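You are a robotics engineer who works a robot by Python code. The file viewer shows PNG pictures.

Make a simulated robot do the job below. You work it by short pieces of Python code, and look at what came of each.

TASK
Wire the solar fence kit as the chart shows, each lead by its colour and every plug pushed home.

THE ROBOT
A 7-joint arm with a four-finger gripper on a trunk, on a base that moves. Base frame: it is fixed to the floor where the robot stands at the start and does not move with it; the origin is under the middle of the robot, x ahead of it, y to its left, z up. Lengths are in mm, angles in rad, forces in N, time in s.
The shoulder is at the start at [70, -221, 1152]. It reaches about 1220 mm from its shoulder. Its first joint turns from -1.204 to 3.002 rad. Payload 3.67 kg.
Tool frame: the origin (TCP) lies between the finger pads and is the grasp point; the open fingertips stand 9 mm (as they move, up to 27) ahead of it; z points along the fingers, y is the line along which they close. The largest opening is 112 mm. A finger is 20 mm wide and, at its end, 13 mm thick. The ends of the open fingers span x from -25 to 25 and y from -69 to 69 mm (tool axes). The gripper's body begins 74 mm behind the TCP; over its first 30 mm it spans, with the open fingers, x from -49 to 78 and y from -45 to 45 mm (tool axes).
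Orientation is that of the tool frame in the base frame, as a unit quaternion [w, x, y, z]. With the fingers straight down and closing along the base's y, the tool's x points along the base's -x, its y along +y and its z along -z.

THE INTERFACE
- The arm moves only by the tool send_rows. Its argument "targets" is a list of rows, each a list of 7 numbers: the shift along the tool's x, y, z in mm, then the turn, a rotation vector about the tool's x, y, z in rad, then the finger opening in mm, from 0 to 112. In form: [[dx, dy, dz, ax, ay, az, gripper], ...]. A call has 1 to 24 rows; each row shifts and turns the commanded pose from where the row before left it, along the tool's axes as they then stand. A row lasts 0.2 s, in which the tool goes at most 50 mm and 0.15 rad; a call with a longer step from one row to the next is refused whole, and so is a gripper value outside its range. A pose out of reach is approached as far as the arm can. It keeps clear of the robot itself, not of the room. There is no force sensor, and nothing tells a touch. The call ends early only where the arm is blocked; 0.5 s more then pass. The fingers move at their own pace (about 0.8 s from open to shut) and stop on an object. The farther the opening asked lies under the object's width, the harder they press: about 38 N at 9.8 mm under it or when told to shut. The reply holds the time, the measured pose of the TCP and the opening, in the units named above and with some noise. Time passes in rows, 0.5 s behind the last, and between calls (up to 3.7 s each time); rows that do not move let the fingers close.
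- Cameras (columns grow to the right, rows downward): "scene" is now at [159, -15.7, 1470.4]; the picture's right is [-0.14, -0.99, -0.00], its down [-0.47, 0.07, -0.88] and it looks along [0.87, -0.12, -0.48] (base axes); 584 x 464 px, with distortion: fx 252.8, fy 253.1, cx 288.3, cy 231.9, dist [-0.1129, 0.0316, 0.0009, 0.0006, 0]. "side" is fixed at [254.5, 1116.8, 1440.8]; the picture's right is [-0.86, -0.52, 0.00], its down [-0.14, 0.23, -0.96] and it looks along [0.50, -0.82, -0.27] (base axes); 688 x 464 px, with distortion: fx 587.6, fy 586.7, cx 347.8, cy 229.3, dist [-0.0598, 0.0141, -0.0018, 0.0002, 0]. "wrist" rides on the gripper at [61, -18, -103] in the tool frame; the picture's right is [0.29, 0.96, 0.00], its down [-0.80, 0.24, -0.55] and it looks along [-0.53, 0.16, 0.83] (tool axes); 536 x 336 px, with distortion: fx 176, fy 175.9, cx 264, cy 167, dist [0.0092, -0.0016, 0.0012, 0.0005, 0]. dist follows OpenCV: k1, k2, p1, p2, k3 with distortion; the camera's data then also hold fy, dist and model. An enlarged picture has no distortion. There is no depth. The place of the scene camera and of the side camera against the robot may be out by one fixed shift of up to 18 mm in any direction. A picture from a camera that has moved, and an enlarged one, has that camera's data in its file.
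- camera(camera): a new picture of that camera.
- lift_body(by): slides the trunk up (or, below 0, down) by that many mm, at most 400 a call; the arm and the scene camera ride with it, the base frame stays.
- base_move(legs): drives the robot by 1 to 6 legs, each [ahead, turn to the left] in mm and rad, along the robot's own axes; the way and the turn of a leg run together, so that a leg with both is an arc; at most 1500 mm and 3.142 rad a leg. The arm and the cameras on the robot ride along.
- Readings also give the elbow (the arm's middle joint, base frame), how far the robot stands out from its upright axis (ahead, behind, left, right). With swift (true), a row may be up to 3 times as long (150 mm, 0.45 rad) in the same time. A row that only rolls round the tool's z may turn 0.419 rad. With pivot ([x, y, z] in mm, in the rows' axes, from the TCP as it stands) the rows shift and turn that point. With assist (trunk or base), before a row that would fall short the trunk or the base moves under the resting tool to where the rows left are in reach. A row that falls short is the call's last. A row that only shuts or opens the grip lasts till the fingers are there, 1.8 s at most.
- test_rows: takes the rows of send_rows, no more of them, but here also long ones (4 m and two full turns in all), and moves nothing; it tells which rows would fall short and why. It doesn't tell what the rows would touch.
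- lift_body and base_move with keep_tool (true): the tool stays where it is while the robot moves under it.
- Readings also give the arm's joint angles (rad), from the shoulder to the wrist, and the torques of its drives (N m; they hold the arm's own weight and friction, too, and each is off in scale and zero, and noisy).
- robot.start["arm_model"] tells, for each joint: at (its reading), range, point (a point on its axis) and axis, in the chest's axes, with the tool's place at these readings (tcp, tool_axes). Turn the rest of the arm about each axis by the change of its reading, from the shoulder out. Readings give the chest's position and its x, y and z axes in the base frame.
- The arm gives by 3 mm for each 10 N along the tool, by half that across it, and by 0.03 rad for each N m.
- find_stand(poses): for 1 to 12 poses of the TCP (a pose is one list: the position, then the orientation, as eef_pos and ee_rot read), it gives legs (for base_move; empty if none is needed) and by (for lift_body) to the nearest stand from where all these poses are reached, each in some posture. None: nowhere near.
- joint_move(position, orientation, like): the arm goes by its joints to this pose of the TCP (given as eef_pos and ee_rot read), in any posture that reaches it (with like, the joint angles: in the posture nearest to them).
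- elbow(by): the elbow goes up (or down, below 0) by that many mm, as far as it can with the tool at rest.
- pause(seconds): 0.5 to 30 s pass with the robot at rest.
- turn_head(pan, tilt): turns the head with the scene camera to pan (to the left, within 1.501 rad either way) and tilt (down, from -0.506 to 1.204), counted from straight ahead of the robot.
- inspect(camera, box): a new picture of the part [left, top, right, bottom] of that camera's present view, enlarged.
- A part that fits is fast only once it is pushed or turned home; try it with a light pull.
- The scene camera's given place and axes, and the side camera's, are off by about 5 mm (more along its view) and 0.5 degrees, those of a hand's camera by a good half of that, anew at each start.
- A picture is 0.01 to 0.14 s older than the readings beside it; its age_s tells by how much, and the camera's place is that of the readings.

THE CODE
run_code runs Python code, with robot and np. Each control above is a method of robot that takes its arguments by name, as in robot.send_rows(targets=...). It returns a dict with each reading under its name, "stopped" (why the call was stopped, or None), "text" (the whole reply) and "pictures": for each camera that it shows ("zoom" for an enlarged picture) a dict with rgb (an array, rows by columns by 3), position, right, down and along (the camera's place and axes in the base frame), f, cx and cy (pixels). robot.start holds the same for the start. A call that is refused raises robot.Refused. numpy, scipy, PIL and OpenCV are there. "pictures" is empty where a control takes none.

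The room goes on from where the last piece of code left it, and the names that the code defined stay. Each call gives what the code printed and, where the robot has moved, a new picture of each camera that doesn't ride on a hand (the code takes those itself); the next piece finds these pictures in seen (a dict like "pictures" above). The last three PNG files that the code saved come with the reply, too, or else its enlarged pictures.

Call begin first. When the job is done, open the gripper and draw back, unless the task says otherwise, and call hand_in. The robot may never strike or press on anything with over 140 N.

Request:
begin()

```text
The code runs in /workdir/runs/start0.
clock: 0.0
eef_pos: [507.0, 181.2, 1330.7]
ee_rot: [0.0, 0.0, 1.0, 0.0]
width: 112.0
joint angles: [2.96, -0.059, 0.808, 1.7, -0.094, -1.276, 0.834]
joint torques: [19.8, 17.18, 0.47, -17.16, -0.44, 0.02, 0.27]
elbow: [188.4, -164.7, 1655.7]
trunk travel left (down, up): [-600.0, 240.0]
robot x, y, heading: [-2.9, -1.2, 0.0]
stands out: [570.0, 280.0, 300.0, 300.0]
chest position: [1.3, -0.2, 1152.2]
chest axes: [[1.0, 0.0, -0.0001], [0.0, 1.0, 0.0001], [0.0001, -0.0001, 1.0]]
head pan, tilt: [-0.141, 0.499]
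at 0 s; pictures: scene, side
```

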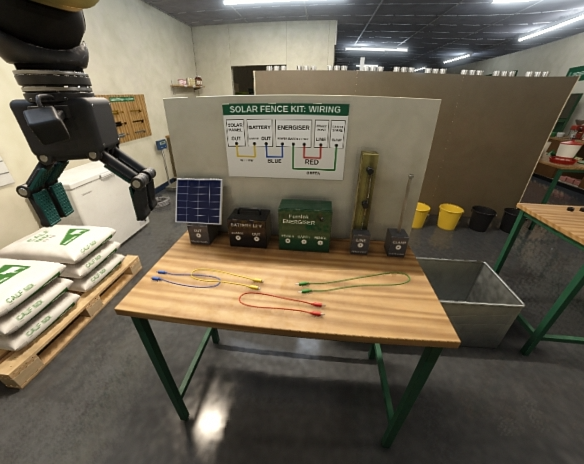

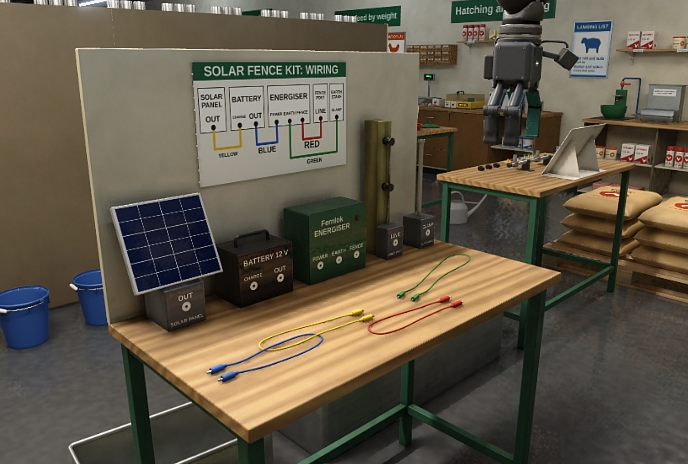

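```python
import numpy as np, cv2
from PIL import Image
print(robot.start.keys())
print(robot.start['arm_model'])
print({k:v for k,v in robot.start['pictures']['scene'].items() if k!='rgb'})
def save(p,n,s=1):
    im=Image.fromarray(p['rgb'])
    if s!=1: im=im.resize((int(im.width*s),int(im.height*s)),Image.LANCZOS)
    im.save(n)
r=robot.inspect(camera='scene',box=[215,95,360,190]); save(r['pictures']['zoom'],'a.png')
print(r['text'])
print({k:v for k,v in r['pictures']['zoom'].items() if k!='rgb'})
r=robot.inspect(camera='scene',box=[170,170,420,270]); save(r['pictures']['zoom'],'b.png')
r=robot.inspect(camera='scene',box=[140,240,420,340]); save(r['pictures']['zoom'],'c.png')
```

```text
dict_keys(['stopped', 'text', 'clock', 'eef_pos', 'ee_rot', 'width', 'joint angles', 'joint torques', 'elbow', 'trunk travel left (down, up)', 'robot x, y, heading', 'stands out', 'chest position', 'chest axes', 'head pan, tilt', 'pictures', 'arm_model'])
{'at': [2.96008, -0.05934, 0.80809, 1.69925, -0.0946, -1.27514, 0.83339], 'range': [[-1.15192, 2.96706], [-0.40143, 2.56563], [-2.56563, 2.56563], [0.03491, 2.51327], [-2.86234, 2.86234], [-2.00713, 2.00713], [-3.00197, 3.00197]], 'point': [[69.9, -136.0, 0.1], [69.9, -221.4, 0.1], [98.0, -212.1, 153.3], [188.1, -164.1, 504.6], [296.6, -49.8, 494.7], [506.5, 181.4, 399.6], [506.5, 181.4, 344.6]], 'axis': [[0.0, -1.0, 0.0001], [0.9836, 0.0, -0.1805], [0.1802, 0.0594, 0.9818], [-0.7185, 0.6896, 0.0901], [0.6432, 0.7082, -0.2913], [0.7403, -0.6723, 0.0002], [0.0002, -0.0001, -1.0]], 'slides': [False, False, False, False, False, False, False], 'tcp': [506.6, 181.4, 178.1], 'tool_axes': [[-1.0, -0.0001, -0.0002], [-0.0001, 1.0, -0.0001], [0.0002, -0.0001, -1.0]]}
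{'position': array([ 159. ,  -15.7, 1470.4]), 'right': array([-1.415e-01, -9.899e-01, -1.000e-04]), 'down': array([-0.4744,  0.0679, -0.8777]), 'along': array([ 0.8688, -0.1242, -0.4793]), 'f': 252.8, 'cx': 288.3, 'cy': 231.9, 'fy': 253.1, 'dist': array([-0.1129,  0.0316,  0.0009,  0.0006,  0.    ]), 'model': 'radial', 'age_s': 0.043}
3.86 times; it has an f, cx and cy of its own
{'position': array([ 159. ,  -15.7, 1470.4]), 'right': array([-1.415e-01, -9.899e-01, -1.000e-04]), 'down': array([-0.4744,  0.0679, -0.8777]), 'along': array([ 0.8688, -0.1242, -0.4793]), 'f': 975.9, 'cx': 295.6, 'cy': 587.8, 'age_s': 0.043}
at 0 s; pictures: a.png, b.png, c.png
```

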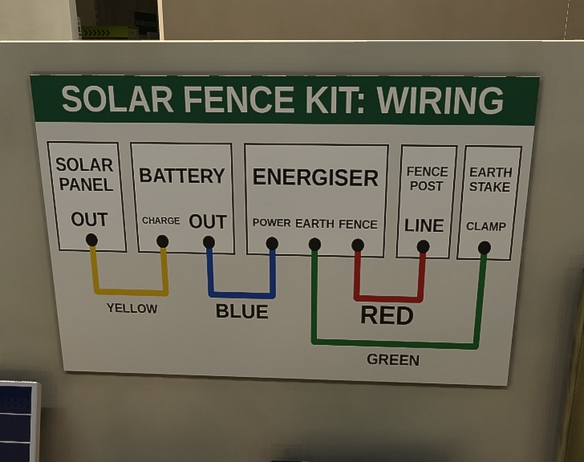

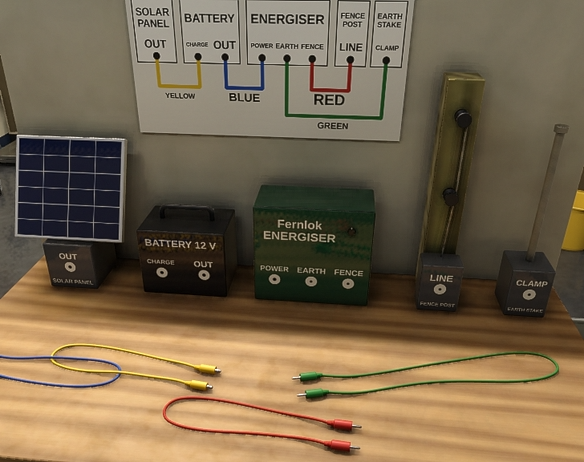

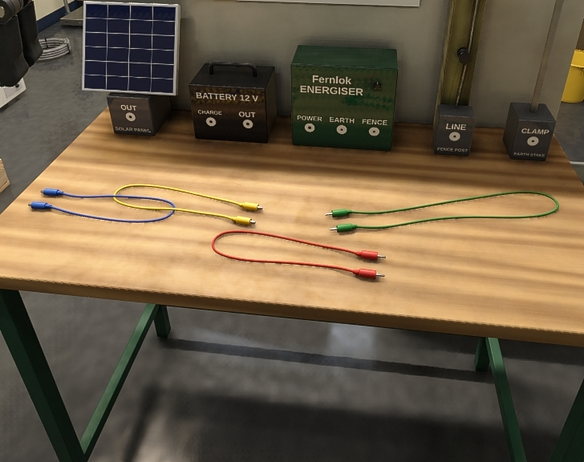

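```python
Z={}
def zoom(cam,box,name,s=1):
    r=robot.inspect(camera=cam,box=box); p=r['pictures']['zoom']; Z[name]=p; save(p,name+'.png',s); return p
zoom('side',[130,220,300,340],'s1')
zoom('side',[280,190,450,310],'s2')
zoom('side',[190,270,400,400],'s3')
```

```text
at 0 s; pictures: s1.png, s2.png, s3.png
```

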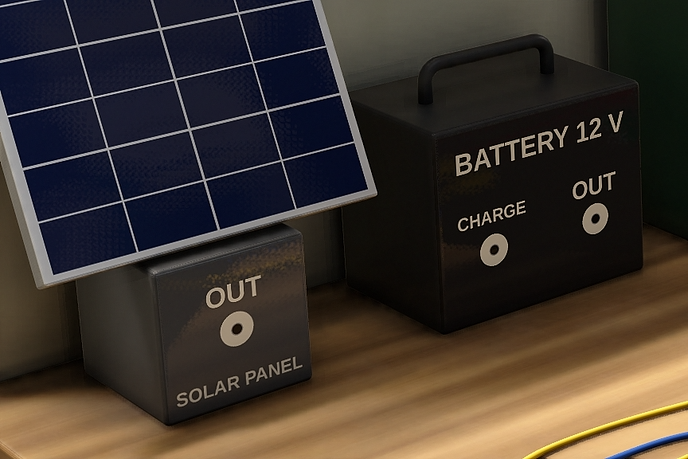

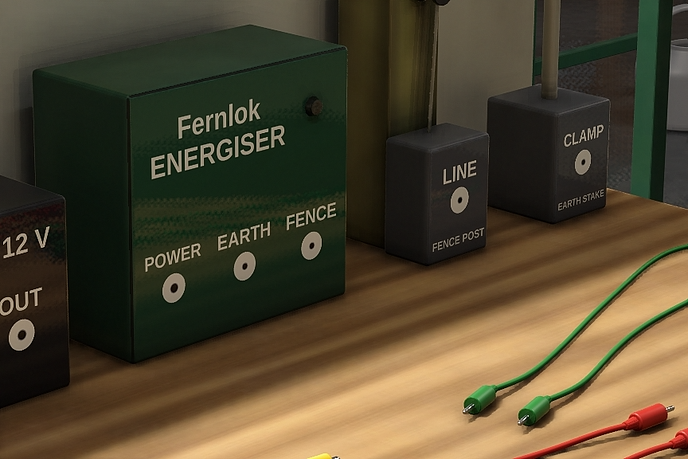

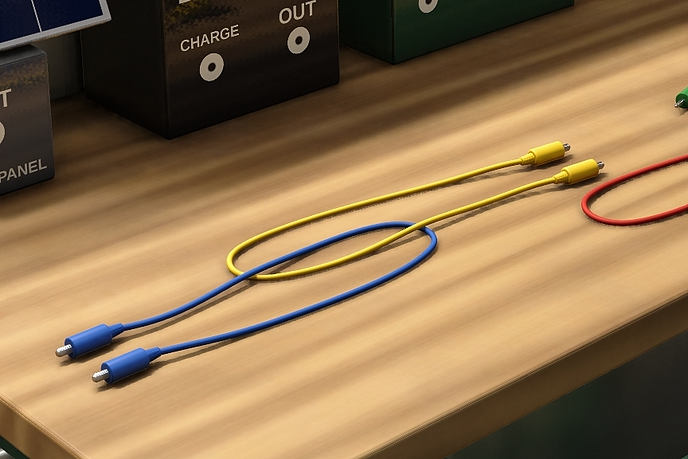

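```python
zoom('scene',[180,195,280,265],'c1')
zoom('scene',[270,195,415,265],'c2')
zoom('scene',[145,255,275,320],'c3')
```

```text
at 0 s; pictures: c1.png, c2.png, c3.png
```

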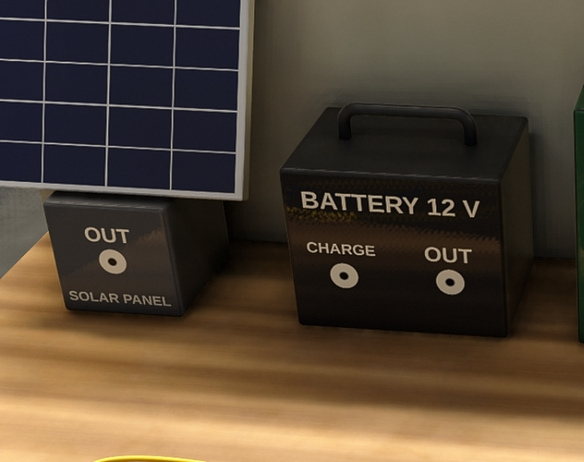

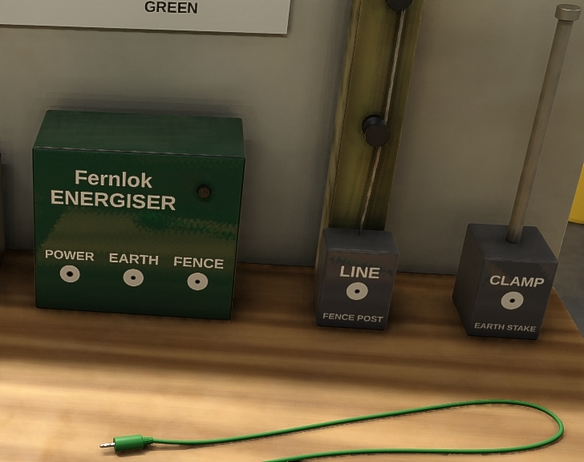

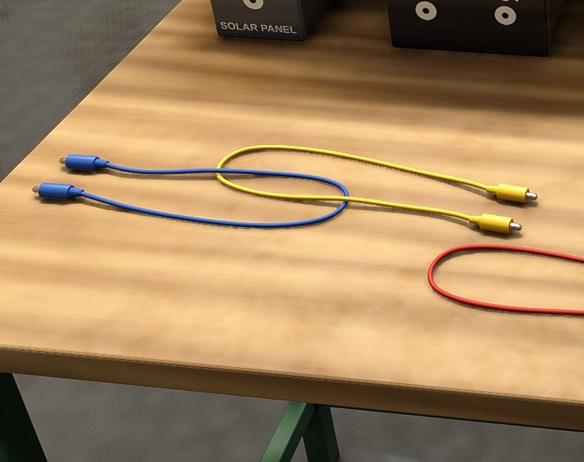

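```python
def ray(p,u,v):
    if 'dist' in p and p.get('dist') is not None:
        K=np.array([[p['f'],0,p['cx']],[0,p.get('fy',p['f']),p['cy']],[0,0,1]])
        x,y=cv2.undistortPoints(np.array([[[u,v]]],float),K,np.array(p['dist'],float))[0,0]
    else:
        x=(u-p['cx'])/p['f']; y=(v-p['cy'])/p.get('fy',p['f'])
    d=np.array(p['along'])+x*np.array(p['right'])+y*np.array(p['down'])
    return np.array(p['position'],float), d/np.linalg.norm(d)
def tri(*obs):
    A=np.zeros((3,3));b=np.zeros(3);rs=[]
    for p,u,v in obs:
        o,d=ray(p,u,v);M=np.eye(3)-np.outer(d,d);A+=M;b+=M@o;rs.append((o,M))
    X=np.linalg.solve(A,b)
    return X,[round(float(np.linalg.norm(M@(X-o))),1) for o,M in rs]
def onz(p,u,v,z):
    o,d=ray(p,u,v);return o+d*(z-o[2])/d[2]
def proj(p,X):
    X=np.array(X,float)-p['position']; c=np.array([X@p['right'],X@p['down'],X@p['along']])
    if 'dist' in p and p.get('dist') is not None:
        K=np.array([[p['f'],0,p['cx']],[0,p.get('fy',p['f']),p['cy']],[0,0,1]])
        return cv2.projectPoints(c[None],np.zeros(3),np.zeros(3),K,np.array(p['dist'],float))[0][0,0]
    return np.array([p['cx']+p['f']*c[0]/c[2],p['cy']+p.get('fy',p['f'])*c[1]/c[2]])
np.set_printoptions(precision=1,suppress=True)
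for n,a,b in [('sol',('s1',237,329),('c1',112,261)),('chg',('s1',494,250),('c1',344,275)),('bout',('s1',595,218),('c1',450,282)),
 ('pow',('s2',173,288),('c2',69,273)),('earth',('s2',245,266),('c2',133,277)),('fence',('s2',311,245),('c2',197,281)),('line',('s2',459,200),('c2',357,291)),('clamp',('s2',583,161),('c2',511,300)),
 ('batcorner',('s1',445,334),('c1',300,324)),('batcorner2',('s1',643,268),('c1',507,337)),('encorner',('s2',134,361),('c2',36,309)),('encorner2',('s2',345,293),('c2',232,319)),
 ('b1',('s3',89,340),('c3',83,163)),('b2',('s3',126,365),('c3',55,191)),('y1',('s3',546,153),('c3',512,193)),('y2',('s3',580,171),('c3',495,223)),('g1',('s2',480,399),('c2',130,443))]:
    print(n,*tri((Z[a[0]],a[1],a[2]),(Z[b[0]],b[1],b[2])))
zoom('scene',[185,262,230,295],'x1')
zoom('side',[250,322,335,362],'x2')
```

```text
sol [1205.7  252.2  908.1] [0.1, 0.1]
chg [1160.2   69.   906.4] [0.1, 0.1]
bout [1139.5  -13.   905.9] [0.7, 0.7]
pow [1106.1 -147.8  905. ] [0.2, 0.2]
earth [1088.2 -217.2  904.6] [0.3, 0.3]
fence [1071.5 -286.   904. ] [0.7, 0.7]
line [1030.  -455.   901.8] [0.9, 0.9]
clamp [ 988.8 -611.8  902.1] [1.2, 1.2]
batcorner [1170.7  108.7  858.7] [0.5, 0.5]
batcorner2 [1131.2  -54.9  856.7] [0.7, 0.7]
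encorner [1114.4 -110.6  857.7] [2.2, 2.2]
encorner2 [1065.1 -328.2  853.8] [0.5, 0.5]
b1 [1001.1  373.7  864.5] [2.0, 2.0]
b2 [961.6 385.  865.5] [1.8, 1.8]
y1 [907.8  -9.  861.7] [2.2, 2.2]
y2 [870.1   6.6 862.2] [2.2, 2.2]
g1 [ 869.9 -172.2  858.5] [2.4, 2.4]
at 0 s; pictures: x1.png, x2.png
```

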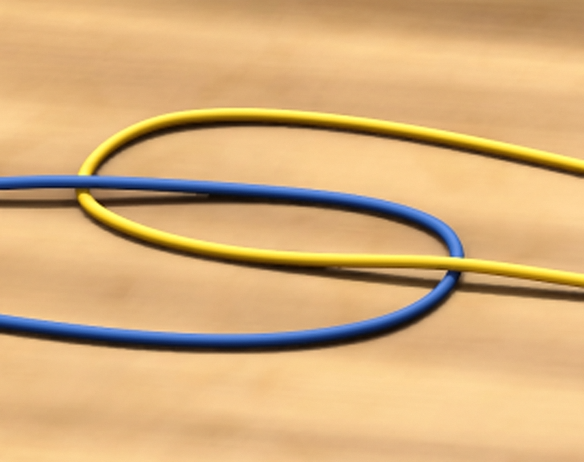

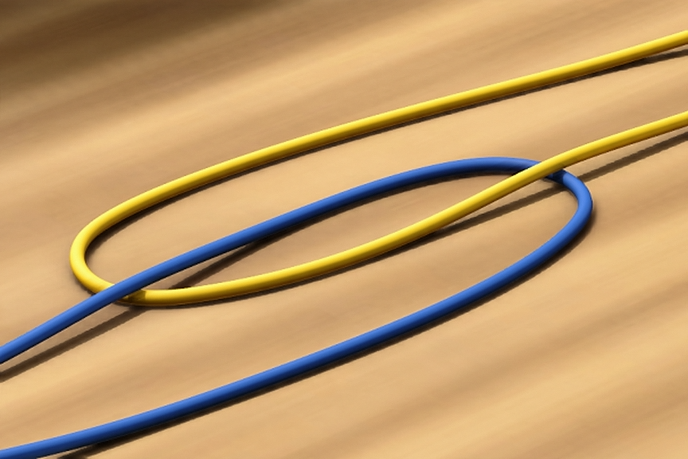

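```python
zoom('side',[450,0,600,170],'g1')
zoom('scene',[0,60,180,240],'g2')
r=robot.camera(camera='wrist'); save(r['pictures']['wrist'],'w.png',2)
print({k:v for k,v in r['pictures']['wrist'].items() if k!='rgb'})
```

```text
{'position': array([ 446.1,  164.1, 1433.1]), 'right': array([-0.3,  1. , -0. ]), 'down': array([0.8, 0.2, 0.6]), 'along': array([ 0.5,  0.2, -0.8]), 'f': 176.0, 'cx': 264.0, 'cy': 167.0, 'fy': 175.9, 'dist': array([ 0., -0.,  0.,  0.,  0.]), 'model': 'radial', 'age_s': 0.03}
at 0 s; pictures: g1.png, g2.png, w.png
```

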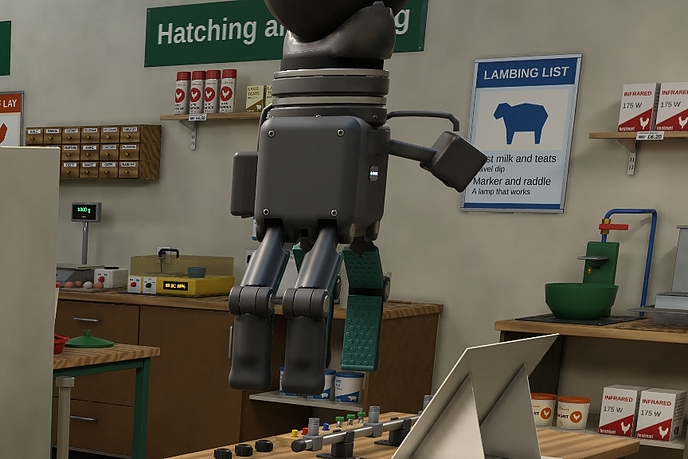

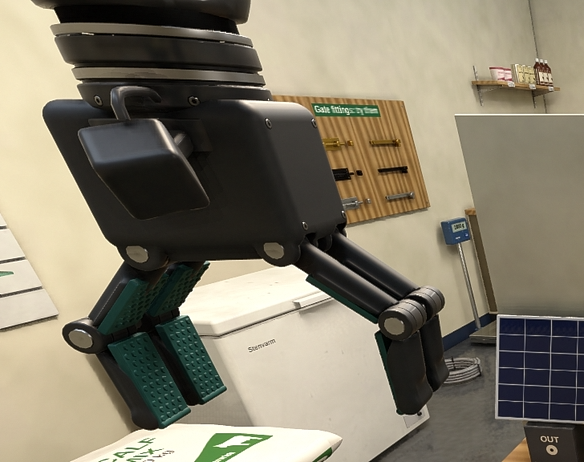

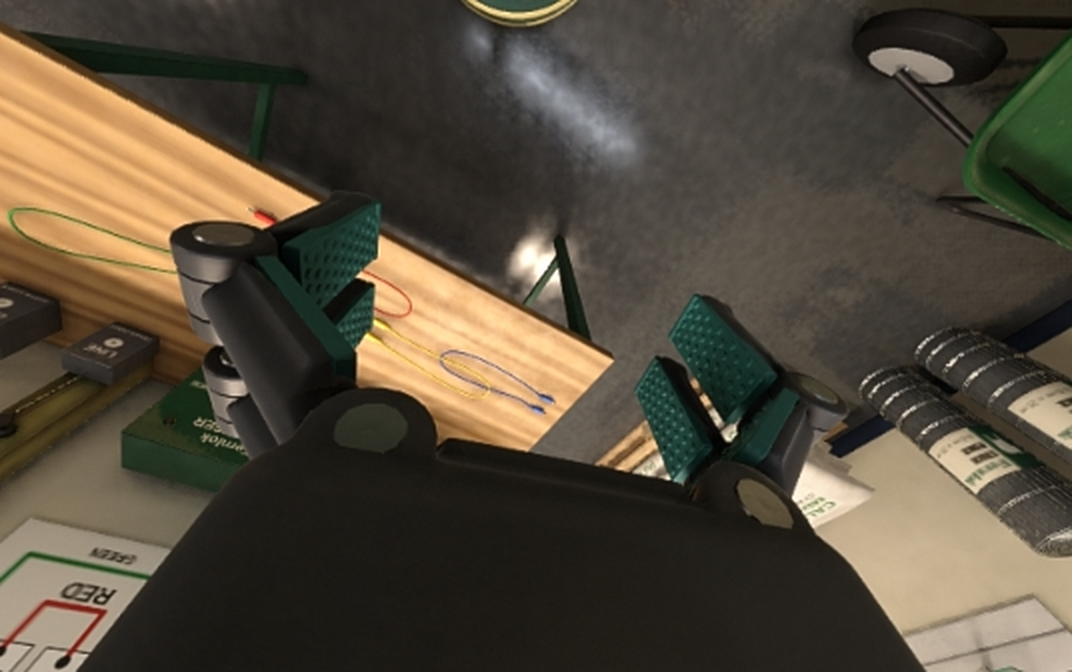

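```python
from scipy.spatial.transform import Rotation as Rot
def Rq(q): return Rot.from_quat([q[1],q[2],q[3],q[0]]).as_matrix()
def qR(R):
    x,y,z,w=Rot.from_matrix(R).as_quat(); return [float(w),float(x),float(y),float(z)]
S={}
def upd(r):
    S['p']=np.array(r['eef_pos'],float);S['R']=Rq(r['ee_rot']);S['w']=r['width'];S['r']=r
    if r['stopped']: print('STOPPED',r['stopped'])
    return r
r=upd(robot.send_rows(targets=[[0,0,0,0,0,0,14]]))
print(r['text'])
zoom('side',[470,60,570,170],'g1')
zoom('scene',[30,110,170,250],'g2')
r=robot.camera(camera='wrist'); Z['w']=r['pictures']['wrist']; save(r['pictures']['wrist'],'w.png',2)
```

```text
clock: 0.9
eef_pos: [507.0, 180.0, 1329.7]
ee_rot: [0.0, 0.0, 1.0, 0.001]
width: 13.8
joint angles: [2.962, -0.059, 0.808, 1.702, -0.094, -1.274, 0.833]
joint torques: [20.76, 17.58, 0.53, -16.81, -0.48, 0.08, 0.3]
elbow: [188.4, -166.1, 1653.5]
joints allow a turn about the tool's z of: [2.094, -4.712]
trunk travel left (down, up): [-600.0, 240.0]
robot x, y, heading: [-2.9, -1.2, 0.0]
stands out: [569.0, 280.0, 300.0, 300.0]
chest position: [1.3, -0.2, 1152.2]
chest axes: [[1.0, 0.0, 0.0], [0.0, 1.0, 0.0001], [0.0, -0.0001, 1.0]]
head pan, tilt: [-0.141, 0.499]
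at 1 s; pictures: scene, side, g1.png, g2.png, w.png
```

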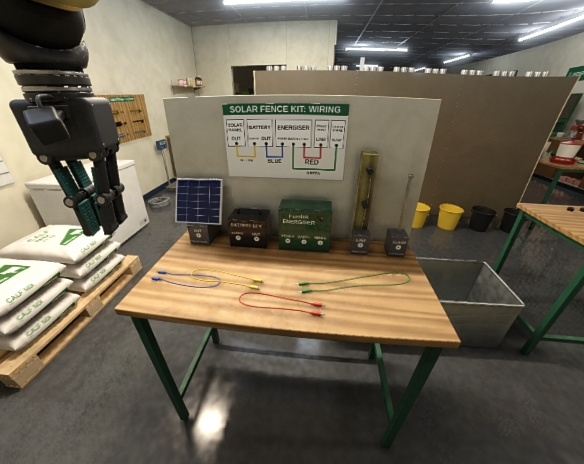

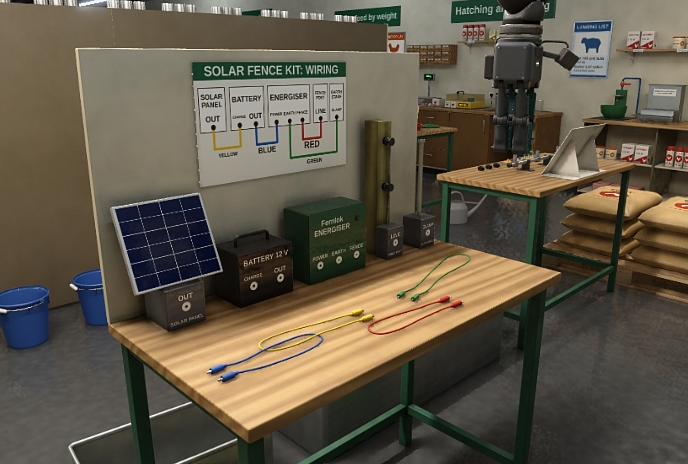

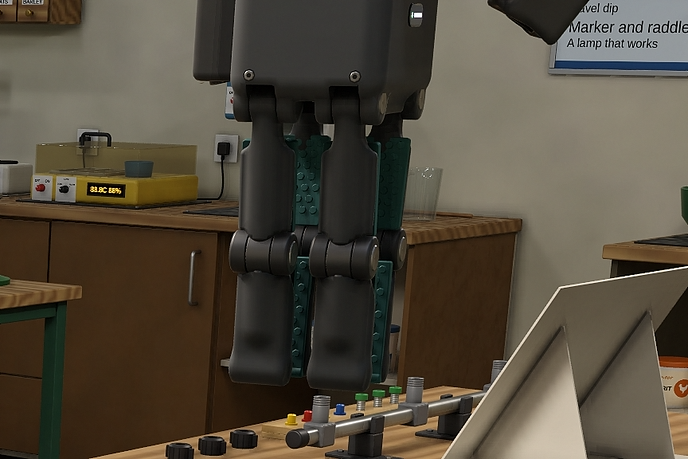

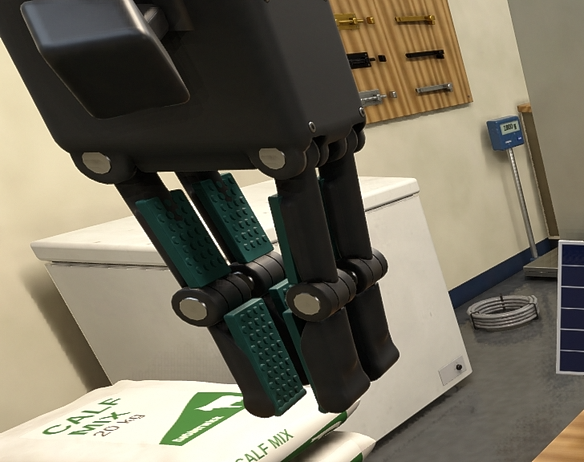

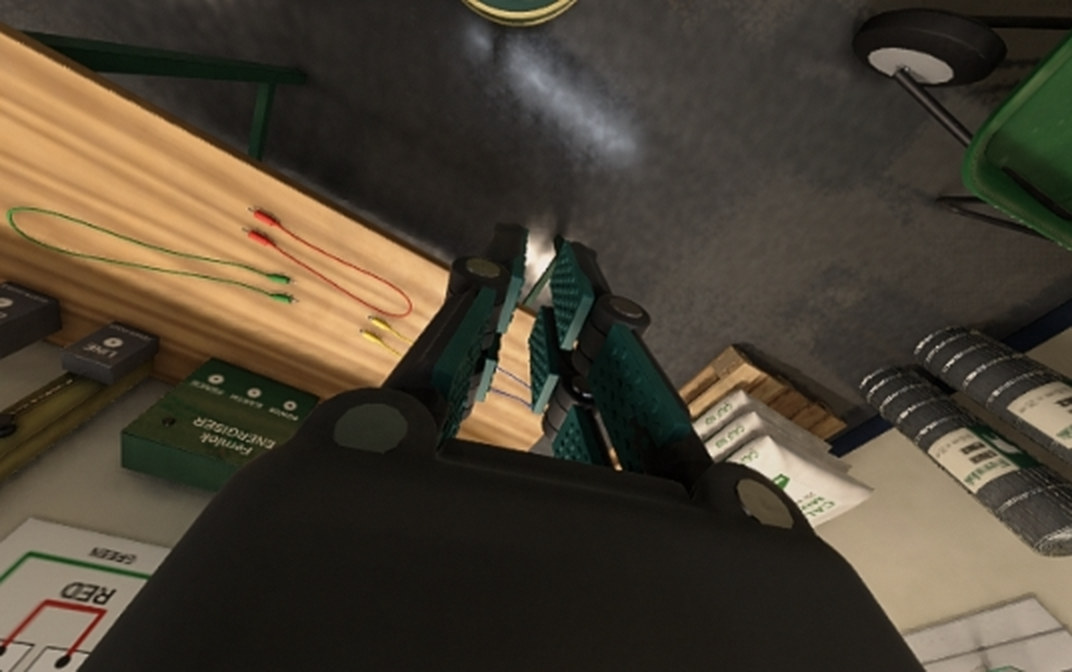

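```python
def totool(X): return S['R'].T@(np.array(X)-S['p'])
zoom('wrist',[220,100,340,230],'w1')
zoom('side',[470,20,590,130],'g3')
print('energ top',tri((Z['s2'],130,95),(Z['c2'],33,148)), tri((Z['s2'],347,47),(Z['c2'],245,157)))
print('bat top',tri((Z['s1'],436,130),(Z['c1'],280,170)), tri((Z['s1'],639,82),(Z['c1'],501,181)))
print('panel corner',tri((Z['s1'],377,196),(Z['c1'],245,199)))
print('solar box top',tri((Z['s1'],301,232),(Z['c1'],163,208)),'bottom',tri((Z['s1'],311,379),(Z['c1'],184,316)))
print('line box top',tri((Z['s2'],428,149),(Z['c2'],322,252)))
print(robot.find_stand(poses=[[1150,260,930,0,0,1,0],[950,-600,930,0,0,1,0]]))
```

```text
energ top (array([1115. , -111.1, 1055.5]), [0.3, 0.3]) (array([1064.4, -326. , 1053.1]), [0.4, 0.4])
bat top (array([1168.9,  108.4,  997.9]), [1.4, 1.4]) (array([1131.5,  -56.1,  993.8]), [0.0, 0.0])
panel corner (array([1192.7,  140.9,  961.2]), [0.7, 0.7])
solar box top (array([1196.2,  204.2,  956.6]), [0.3, 0.3]) bottom (array([1197.8,  202.9,  857.7]), [0.2, 0.2])
line box top (array([1035.6, -410.6,  953.3]), [2.8, 2.8])
{'stopped': None, 'text': 'legs: [[0.0, 0.38], [403.9, 0.0], [0.0, -0.38]]\nby: 0.0', 'legs': [[0.0, 0.38], [403.9, 0.0], [0.0, -0.38]], 'by': 0.0, 'pictures': {}}
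at 1 s; pictures: scene, side, w1.png, g3.png
```

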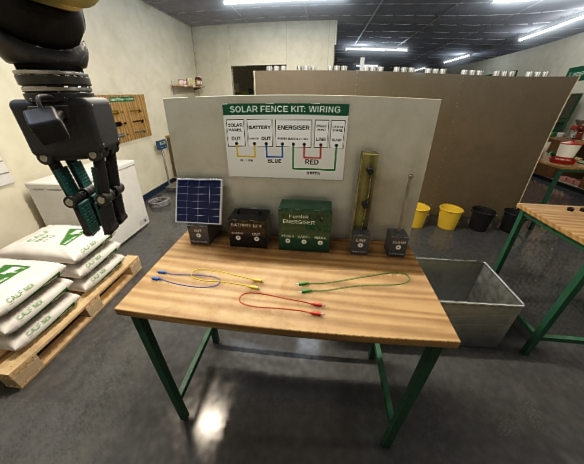

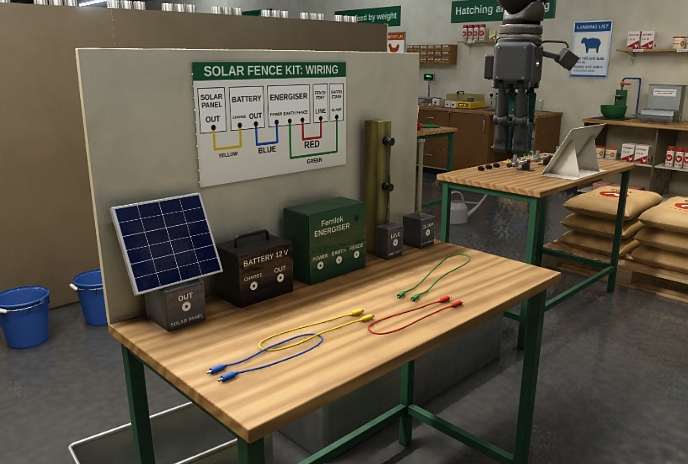

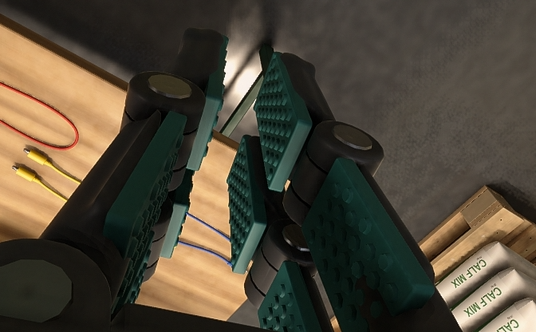

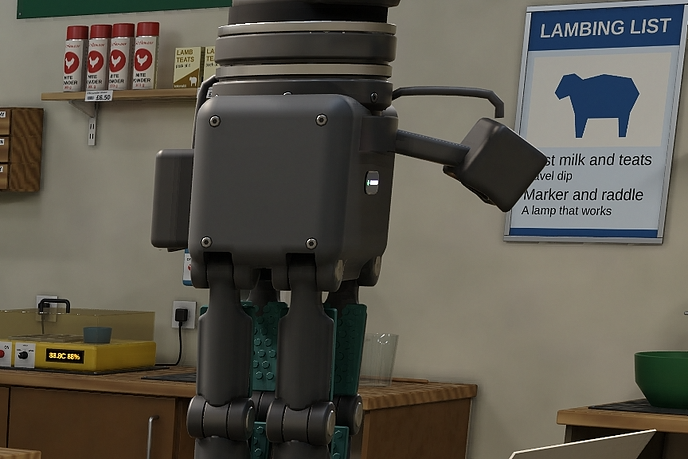

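```python
def ontool(p,u,v,ax,val):
    o,d=ray(p,u,v); o=totool(o); d=S['R'].T@d
    return o+d*(val-o[ax])/d[ax]
p=Z['w1']
print('campos',totool(p['position']))
for uv in [(275,53),(255,108),(294,122),(269,187),(245,136),(228,177),(255,222),(232,270)]: print(uv,ontool(p,*uv,1,7))
p=Z['g1']
for uv in [(233,383),(285,385),(310,388),(366,391)]: print(uv,ontool(p,*uv,1,17))
for uv in [(383,383),(391,261),(303,377)]: print('pad',uv,ontool(p,*uv,1,7))
p=Z['g3']
for uv in [(152,245),(158,152)]: print('box',uv,ontool(p,*uv,1,20))
for uv in [(190,258),(345,262),(197,100)]: print('body',uv,ontool(p,*uv,1,45))
for uv in [(218,60),(392,60)]: print('wrist',uv,ontool(p,*uv,1,0))
# table corners
sc=robot.start['pictures']['scene']; sd=robot.start['pictures']['side']
print(tri((sc,115,308),(sd,248,430)),tri((sc,461,343),(sd,561,273)))
print(onz(sc,115,308,856),onz(sc,461,343,856))
print('legs',onz(sc,185,418,0),onz(sc,386,446,0))
```

```text
campos [  60.8  -16.5 -102.9]
(275, 53) [26.1  7.  14.2]
(255, 108) [ 9.4  7.  13.8]
(294, 122) [ 26.4   7.  -26.3]
(269, 187) [ 11.9   7.  -28.1]
(245, 136) [ 0.2  7.  13.4]
(228, 177) [-17.2   7.   16.2]
(255, 222) [  2.9   7.  -28.9]
(232, 270) [-13.8   7.  -27.4]
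(233, 383) [-30.   17.   24.8]
(285, 385) [-9.7 17.  24.1]
(310, 388) [-0.1 17.  24.5]
(366, 391) [21.1 17.  24. ]
pad (383, 383) [24.7  7.  21.9]
pad (391, 261) [ 23.8   7.  -23.8]
pad (303, 377) [-5.8  7.  21.9]
box (152, 245) [-52.2  20.  -89.5]
box (158, 152) [ -52.1   20.  -123.6]
body (190, 258) [-29.1  45.  -85.6]
body (345, 262) [ 27.4  45.  -85. ]
body (197, 100) [ -30.4   45.  -141.2]
wrist (218, 60) [ -37.6    0.  -157.1]
wrist (392, 60) [  26.9    0.  -155.5]
(array([826.4, 486.6, 855.9]), [2.2, 2.2]) (array([ 547.2, -591.7,  844.5]), [5.8, 5.8])
[823.1 485.3 856. ] [ 533.4 -578.   856. ]
legs [856.4 442.    0. ] [ 586.4 -561.3    0. ]
at 1 s; pictures: none, as the robot has not moved
```

```python
r=upd(robot.turn_head(pan=0.7,tilt=1.0)); print(r['pictures'].keys())
p=robot.camera(camera='scene')['pictures']['scene']; Z['fl']=p; save(p,'a.png',1.5)
r=upd(robot.turn_head(pan=-0.3,tilt=1.1))
p=robot.camera(camera='scene')['pictures']['scene']; Z['fr']=p; save(p,'b.png',1.5)
print(onz(Z['w'],260,10,0),onz(Z['w'],430,25,150),onz(Z['w'],485,90,500))
```

```text
dict_keys([])
[260.1  80.8   0. ] [  66.7 1028.   150. ] [ 295.  1242.7  500. ]
at 4 s; pictures: scene, side, a.png, b.png
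```

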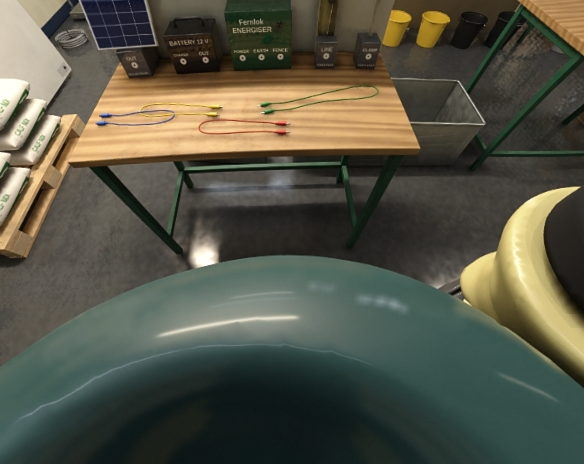

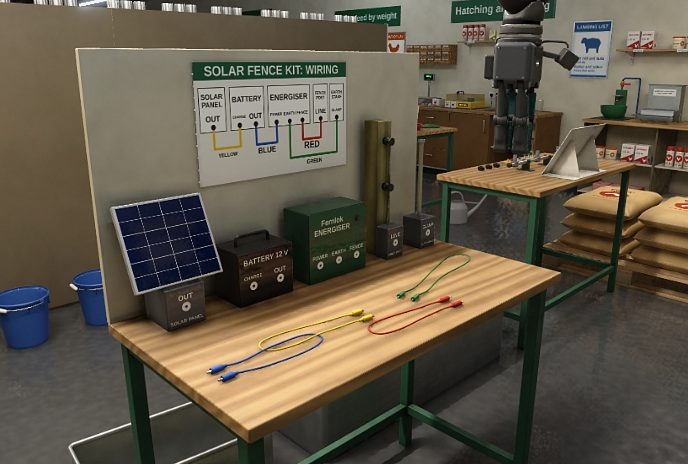

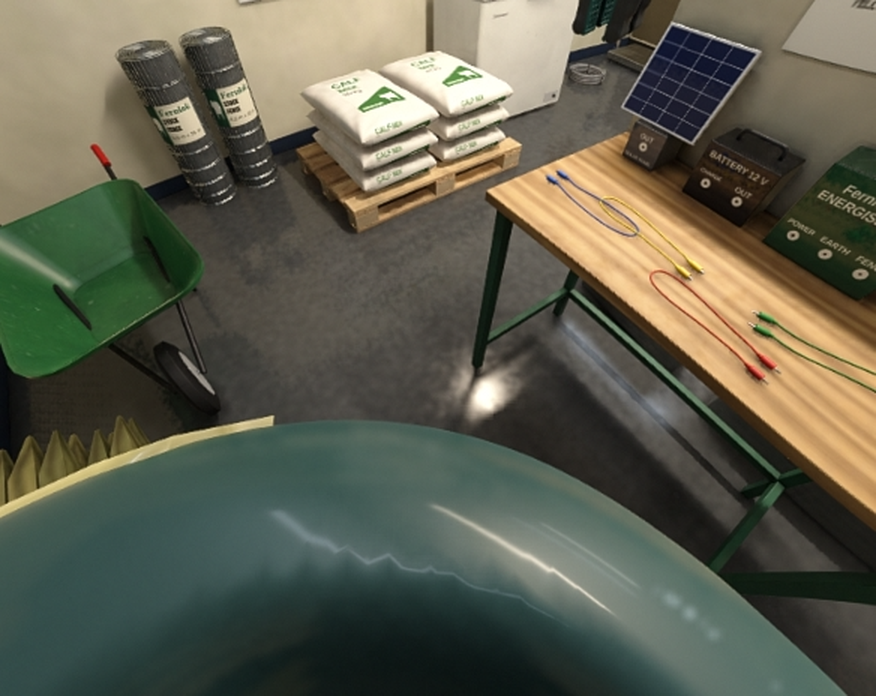

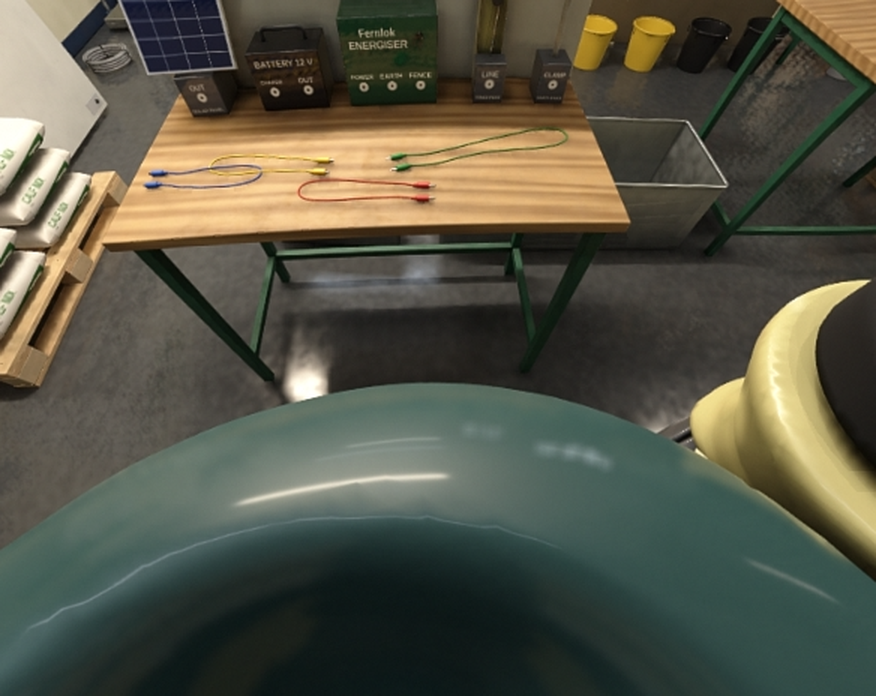

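```python
r=upd(robot.base_move(legs=[[0,0.647],[451,0],[0,-0.893]])); print(r['text'])
r=upd(robot.turn_head(pan=-0.2,tilt=0.7))
```

```text
clock: 11.0
eef_pos: [897.2, 316.6, 1327.3]
ee_rot: [0.0, 0.125, 0.992, 0.001]
width: 14.7
joint angles: [2.96, -0.059, 0.808, 1.7, -0.094, -1.272, 0.833]
joint torques: [20.65, 17.22, 0.23, -17.62, -0.52, 0.04, 0.27]
elbow: [499.4, 59.8, 1655.7]
trunk travel left (down, up): [-600.0, 240.0]
robot x, y, heading: [361.3, 268.3, -0.256]
stands out: [570.0, 280.0, 300.0, 300.0]
chest position: [361.2, 268.4, 1152.1]
chest axes: [[0.9679, -0.2513, -0.0002], [0.2513, 0.9679, -0.0001], [0.0002, 0.0001, 1.0]]
head pan, tilt: [-0.298, 1.1]
at 12 s; pictures: scene, side
```

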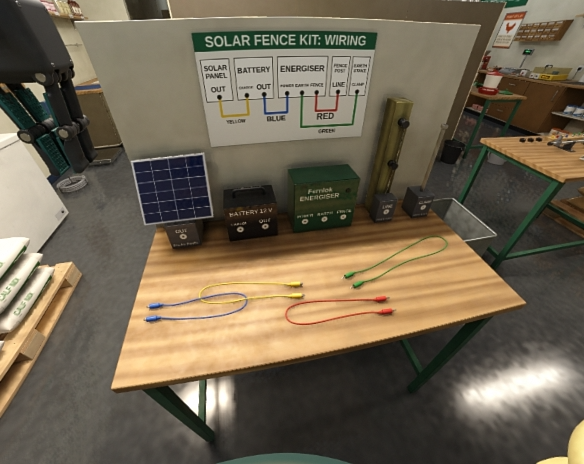

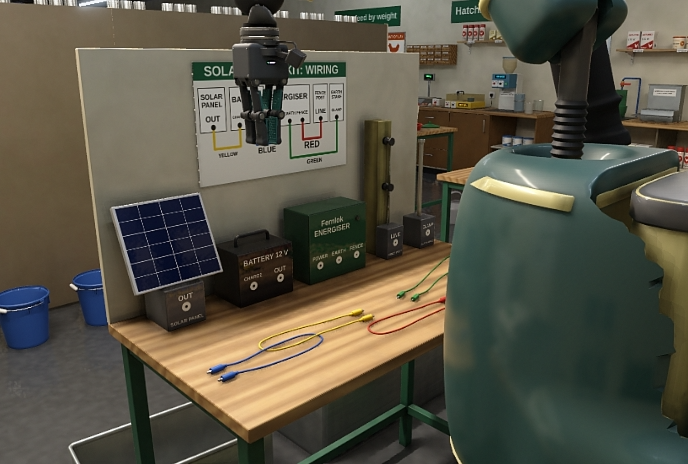

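```python
PHI=-0.246
def Rz(a): return Rot.from_rotvec([0,0,a]).as_matrix()
T=Rz(PHI)
def W(a,b,z): return T@np.array([a,b,z],float)
def AB(X): return T.T@np.array(X,float)
R0=np.diag([-1.,1,-1])
def ori(yaw=0,tilt=0,roll=0):
    # yaw: heading of tool -x in the table frame; tilt>0: fingers lean forward
    return T@Rz(yaw)@Rot.from_rotvec([0,-tilt,0]).as_matrix()@Rot.from_rotvec([roll,0,0]).as_matrix()@R0
G={'g':14}
def mkrows(p0,Ra,p1,Rb,g,step=30,astep=0.1,rv=None):
    if rv is None: rv=Rot.from_matrix(Ra.T@Rb).as_rotvec()
    n=int(max(1,np.ceil(np.linalg.norm(p1-p0)/step),np.ceil(np.linalg.norm(rv)/astep)))
    rows=[];R=Ra.copy();d=(p1-p0)/n;dR=Rot.from_rotvec(rv/n).as_matrix()
    for i in range(n):
        rows.append([float(x) for x in (*(R.T@d),*(rv/n),g)]);R=R@dR
    return rows
def send(rows):
    for i in range(0,len(rows),24):
        r=upd(robot.send_rows(targets=rows[i:i+24]))
        if r['stopped']: print(r['text']); return False
    return True
def go(p,R=None,g=None,step=30,astep=0.1,show=True):
    if R is None: R=S['R']
    if g is not None: G['g']=g
    ok=send(mkrows(S['p'],S['R'],np.array(p,float),R,G['g'],step,astep))
    if show: rep(p,R)
    if not ok: raise RuntimeError('stopped')
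def rep(p=None,R=None):
    s='tcp %s w %.1f'%(AB(S['p']),S['w'])
    if p is not None: s+=' err %s rot(mrad) %s'%(AB(S['p']-p),1000*AB(Rot.from_matrix(S['R']@R.T).as_rotvec()))
    print(s,'q',np.round(S['r']['joint angles'],2).tolist())
def test(p,R,p0=None,Ra=None):
    rows=mkrows(S['p'],S['R'],np.array(p,float),R,G['g'],step=200,astep=0.4)
    return robot.test_rows(targets=rows)['text']
print(ori(0,0.3)[:,2])
for n,(a,b,z,yaw) in {'y1':(883,240,882,-1.57),'chg':(1070,350,925,0),'b1':(880,580,882,1.57),'sol':(1070,539,925,0),'clamp':(1070,-352,925,0),'red':(730,0,882,-1.57),'g':(880,20,882,1.57)}.items():
    print(n,test(W(a,b,z),ori(yaw)))
ps=[]
for i in range(6):
    r=robot.camera(camera='wrist'); print(r.keys() if i==0 else '', r.get('eef_pos'), r['pictures']['wrist']['position'])
```

```text
[ 0.3 -0.1 -1. ]
y1 every row is in reach
chg every row is in reach
b1 every row is in reach
sol every row is in reach
clamp every row is in reach
red every row is in reach
g every row is in reach
dict_keys(['stopped', 'text', 'taken', 'pictures']) None [ 833.   314.1 1433.8]
 None [ 833.   314.1 1433.8]
 None [ 833.   314.1 1433.8]
 None [ 833.   314.1 1433.8]
 None [ 833.   314.1 1433.8]
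 None [ 833.   314.1 1433.8]
at 12 s; pictures: scene, side
```

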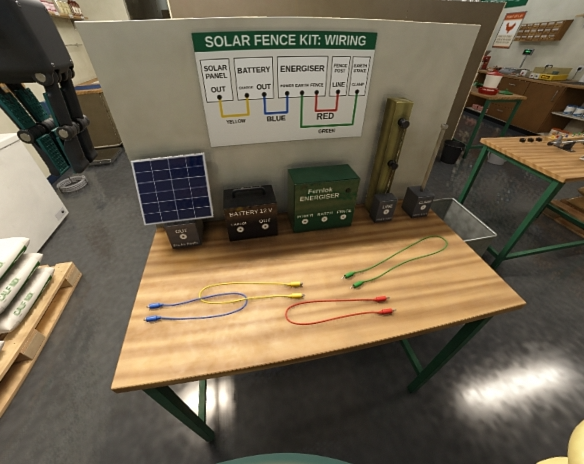

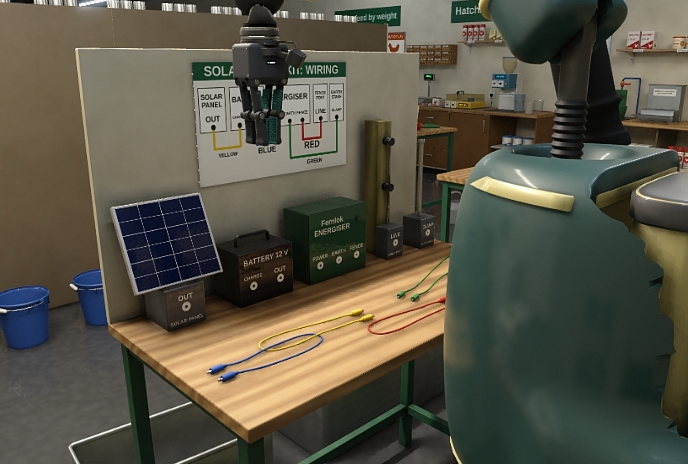

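```python
go(W(960,330,1000),ori(0,0.45),g=112,step=40)
def wrist(name='w',s=2):
    p=robot.camera(camera='wrist')['pictures']['wrist']; Z[name]=p; save(p,name+'.png',s); return p
p=wrist()
SOCK={'sol':[1205.7,252.2,908.1],'chg':[1160.2,69,906.4],'bout':[1139.5,-13,905.9],'pow':[1106.1,-147.8,905],'earth':[1088.2,-217.2,904.6],'fence':[1071.5,-286,904],'line':[1030,-455,901.8],'clamp':[988.8,-611.8,902.1]}
for k,v in SOCK.items(): print(k,proj(p,v))
u,v=proj(p,SOCK['chg']); zoom('wrist',[int(u-45),int(v-28),int(u+45),int(v+28)],'a')
print({k:v for k,v in Z['a'].items() if k!='rgb'})
np.set_printoptions(precision=4); print(totool(p['position']),S['R'].T@p['right'],S['R'].T@p['down'],S['R'].T@p['along']);np.set_printoptions(precision=1)
```

```text
tcp [ 957.6  328.2 1000.5] w 111.5 err [-2.4 -1.8  0.5] rot(mrad) [5.2 9.6 2.5] q [2.68, -0.14, 0.36, 2.13, -1.02, -0.22, 1.34]
sol [356.4 188.8]
chg [258.9 163.8]
bout [208.8 151. ]
pow [114.9 127.4]
earth [ 59.2 113.1]
fence [-0.4 98.3]
line [-161.7   57.6]
clamp [-249.9   37.1]
{'position': array([ 908.8,   91.6, 1067.7]), 'right': array([-0. ,  1. , -0.1]), 'down': array([0.5, 0.1, 0.8]), 'along': array([ 0.8, -0. , -0.5]), 'f': 1042.6, 'cx': 303.6, 'cy': 189.7, 'age_s': 0.043}
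[  60.4313  -17.4268 -102.8711] [0.2878 0.9577 0.0008] [-0.7978  0.2402 -0.553 ] [-0.5298  0.1586  0.8332]
at 15 s; pictures: scene, side, w.png, a.png
```

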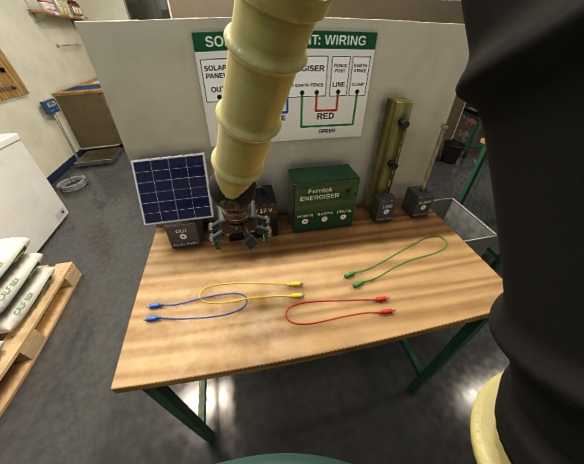

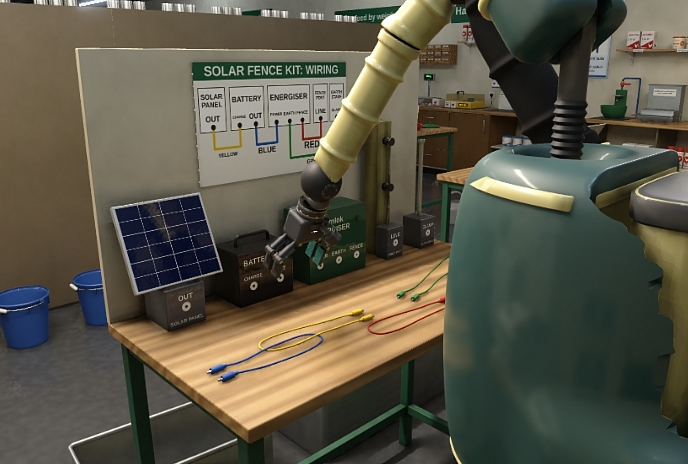

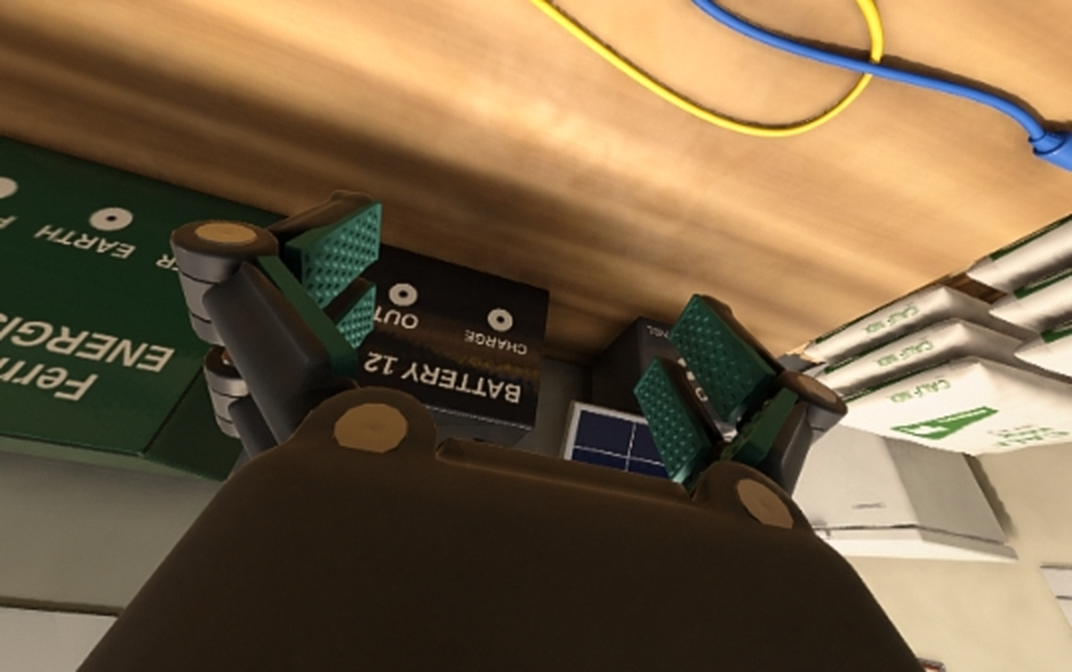

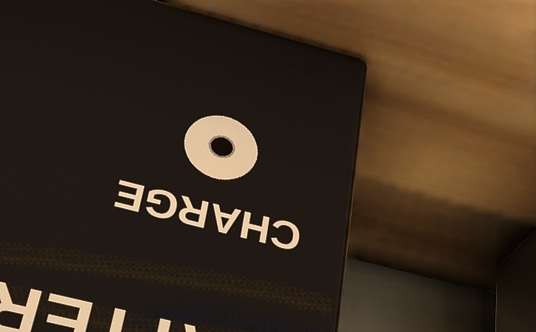

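```python
def find_ring(p,guess=None):
    im=p['rgb'].astype(np.float32); g=cv2.GaussianBlur(im.min(2),(0,0),1.0)
    best=None
    hi=np.percentile(g,99.5)
    for th in (0.55*hi,0.7*hi,0.4*hi):
        m=(g>th).astype(np.uint8)
        cs,h=cv2.findContours(m,cv2.RETR_CCOMP,cv2.CHAIN_APPROX_NONE)
        if h is None: continue
        for i,c in enumerate(cs):
            if h[0][i][3]!=-1 or h[0][i][2]==-1 or len(c)<50: continue
            e=cv2.fitEllipse(c);A=cv2.contourArea(c);Ae=np.pi*e[1][0]*e[1][1]/4
            if abs(A/Ae-1)>0.015 or cv2.contourArea(cv2.convexHull(c))/A>1.05: continue
            ks=[j for j in range(len(cs)) if h[0][j][3]==i]
            k=max(ks,key=lambda j:cv2.contourArea(cs[j]))
            if len(cs[k])<8: continue
            ei=cv2.fitEllipse(cs[k]);ra=cv2.contourArea(cs[k])/A
            if not 0.03<ra<0.2: continue
            if np.hypot(*(np.array(e[0])-ei[0]))>0.08*max(e[1]): continue
            d=np.hypot(*(np.array(e[0])-(guess if guess is not None else [im.shape[1]/2,im.shape[0]/2])))
            if best is None or d<best[0]-3: best=(d,np.array(e[0]),np.array(ei[0]),e[1],ei[1],c[:,0,:].astype(float))
    return best
def wz(X,half=45,cam='wrist',full=None):
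    if full is None: full=robot.camera(camera=cam)['pictures'][cam]
    H,Wd=full['rgb'].shape[:2]
    if (np.array(X)-full['position'])@full['along']<20: return None
    u,v=proj(full,X); hv=half*H/Wd
    if not(12<u<Wd-12 and 12<v<H-12): return None
    u=min(max(u,half),Wd-half);v=min(max(v,hv),H-hv)
    return robot.inspect(camera=cam,box=[int(u-half),int(v-hv),int(u+half),int(v+hv)])['pictures']['zoom']
OBS=[]
def observe(names=None):
    full=wrist(); out=[]
    for k,X in SOCK.items():
        if names and k not in names: continue
        if np.linalg.norm(np.array(X)-full['position'])>520: continue
        p=wz(X,full=full)
        if p is None: continue
        b=find_ring(p,proj(p,X))
        if b is None or b[0]>110: continue
        OBS.append(dict(k=k,uv=b[1],uvi=b[2],ax=b[3],axi=b[4],con=b[5],cam={kk:vv for kk,vv in p.items() if kk!='rgb'},p=S['p'].copy(),R=S['R'].copy(),pose=G.get('n',0)))
        out.append('%s:%.0f'%(k,b[0]))
    G['n']=G.get('n',0)+1
    print('  ',out)
observe()
for a,b,z,yaw,tilt in [(1000,440,960,0.0,0.45),(1010,530,960,0,0.3),(960,560,980,-0.5,0.7),(980,440,1020,0.6,0.3),(1010,340,950,0,0.25),(990,200,980,0.6,0.6)]:
    go(W(a,b,z),ori(yaw,tilt),step=40); observe()
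```

```text
['chg:57', 'bout:49', 'earth:31']
tcp [1001.2  439.8  960.9] w 111.5 err [ 1.2 -0.2  0.9] rot(mrad) [-5.  -8.3 -6.4] q [2.52, -0.24, 0.49, 1.92, -1.12, -0.36, 1.54]
   ['sol:85']
tcp [1008.9  530.   960.7] w 111.5 err [-1.1 -0.   0.7] rot(mrad) [-2.8  0.2 -3.9] q [2.36, -0.18, 0.68, 1.69, -0.93, -0.66, 1.31]
   ['sol:73']
tcp [961.5 560.4 979.7] w 111.5 err [ 1.5  0.4 -0.3] rot(mrad) [ 2.6 -1.5  3.9] q [2.21, -0.18, 0.97, 1.75, -1.57, -1.27, 2.31]
   ['sol:51']
tcp [ 980.5  439.9 1019.5] w 111.5 err [ 0.5 -0.1 -0.5] rot(mrad) [2.8 1.4 2.4] q [2.12, 0.35, 1.09, 1.9, -1.37, -0.96, 0.84]
   ['sol:64', 'chg:69']
tcp [1009.5  339.2  950.1] w 111.5 err [-0.5 -0.8  0.1] rot(mrad) [-3.2 -0.9 -0.9] q [2.13, 0.39, 0.92, 1.91, -1.45, -0.98, 1.38]
   ['chg:70', 'pow:40']
tcp [989.4 200.9 979.7] w 111.5 err [-0.6  0.9 -0.3] rot(mrad) [-0.2 -2.7 -2.9] q [2.23, 0.84, 0.79, 2.17, -1.81, -0.65, 0.81]
   ['chg:56', 'bout:63', 'pow:85']
at 27 s; pictures: scene, side, w.png
```

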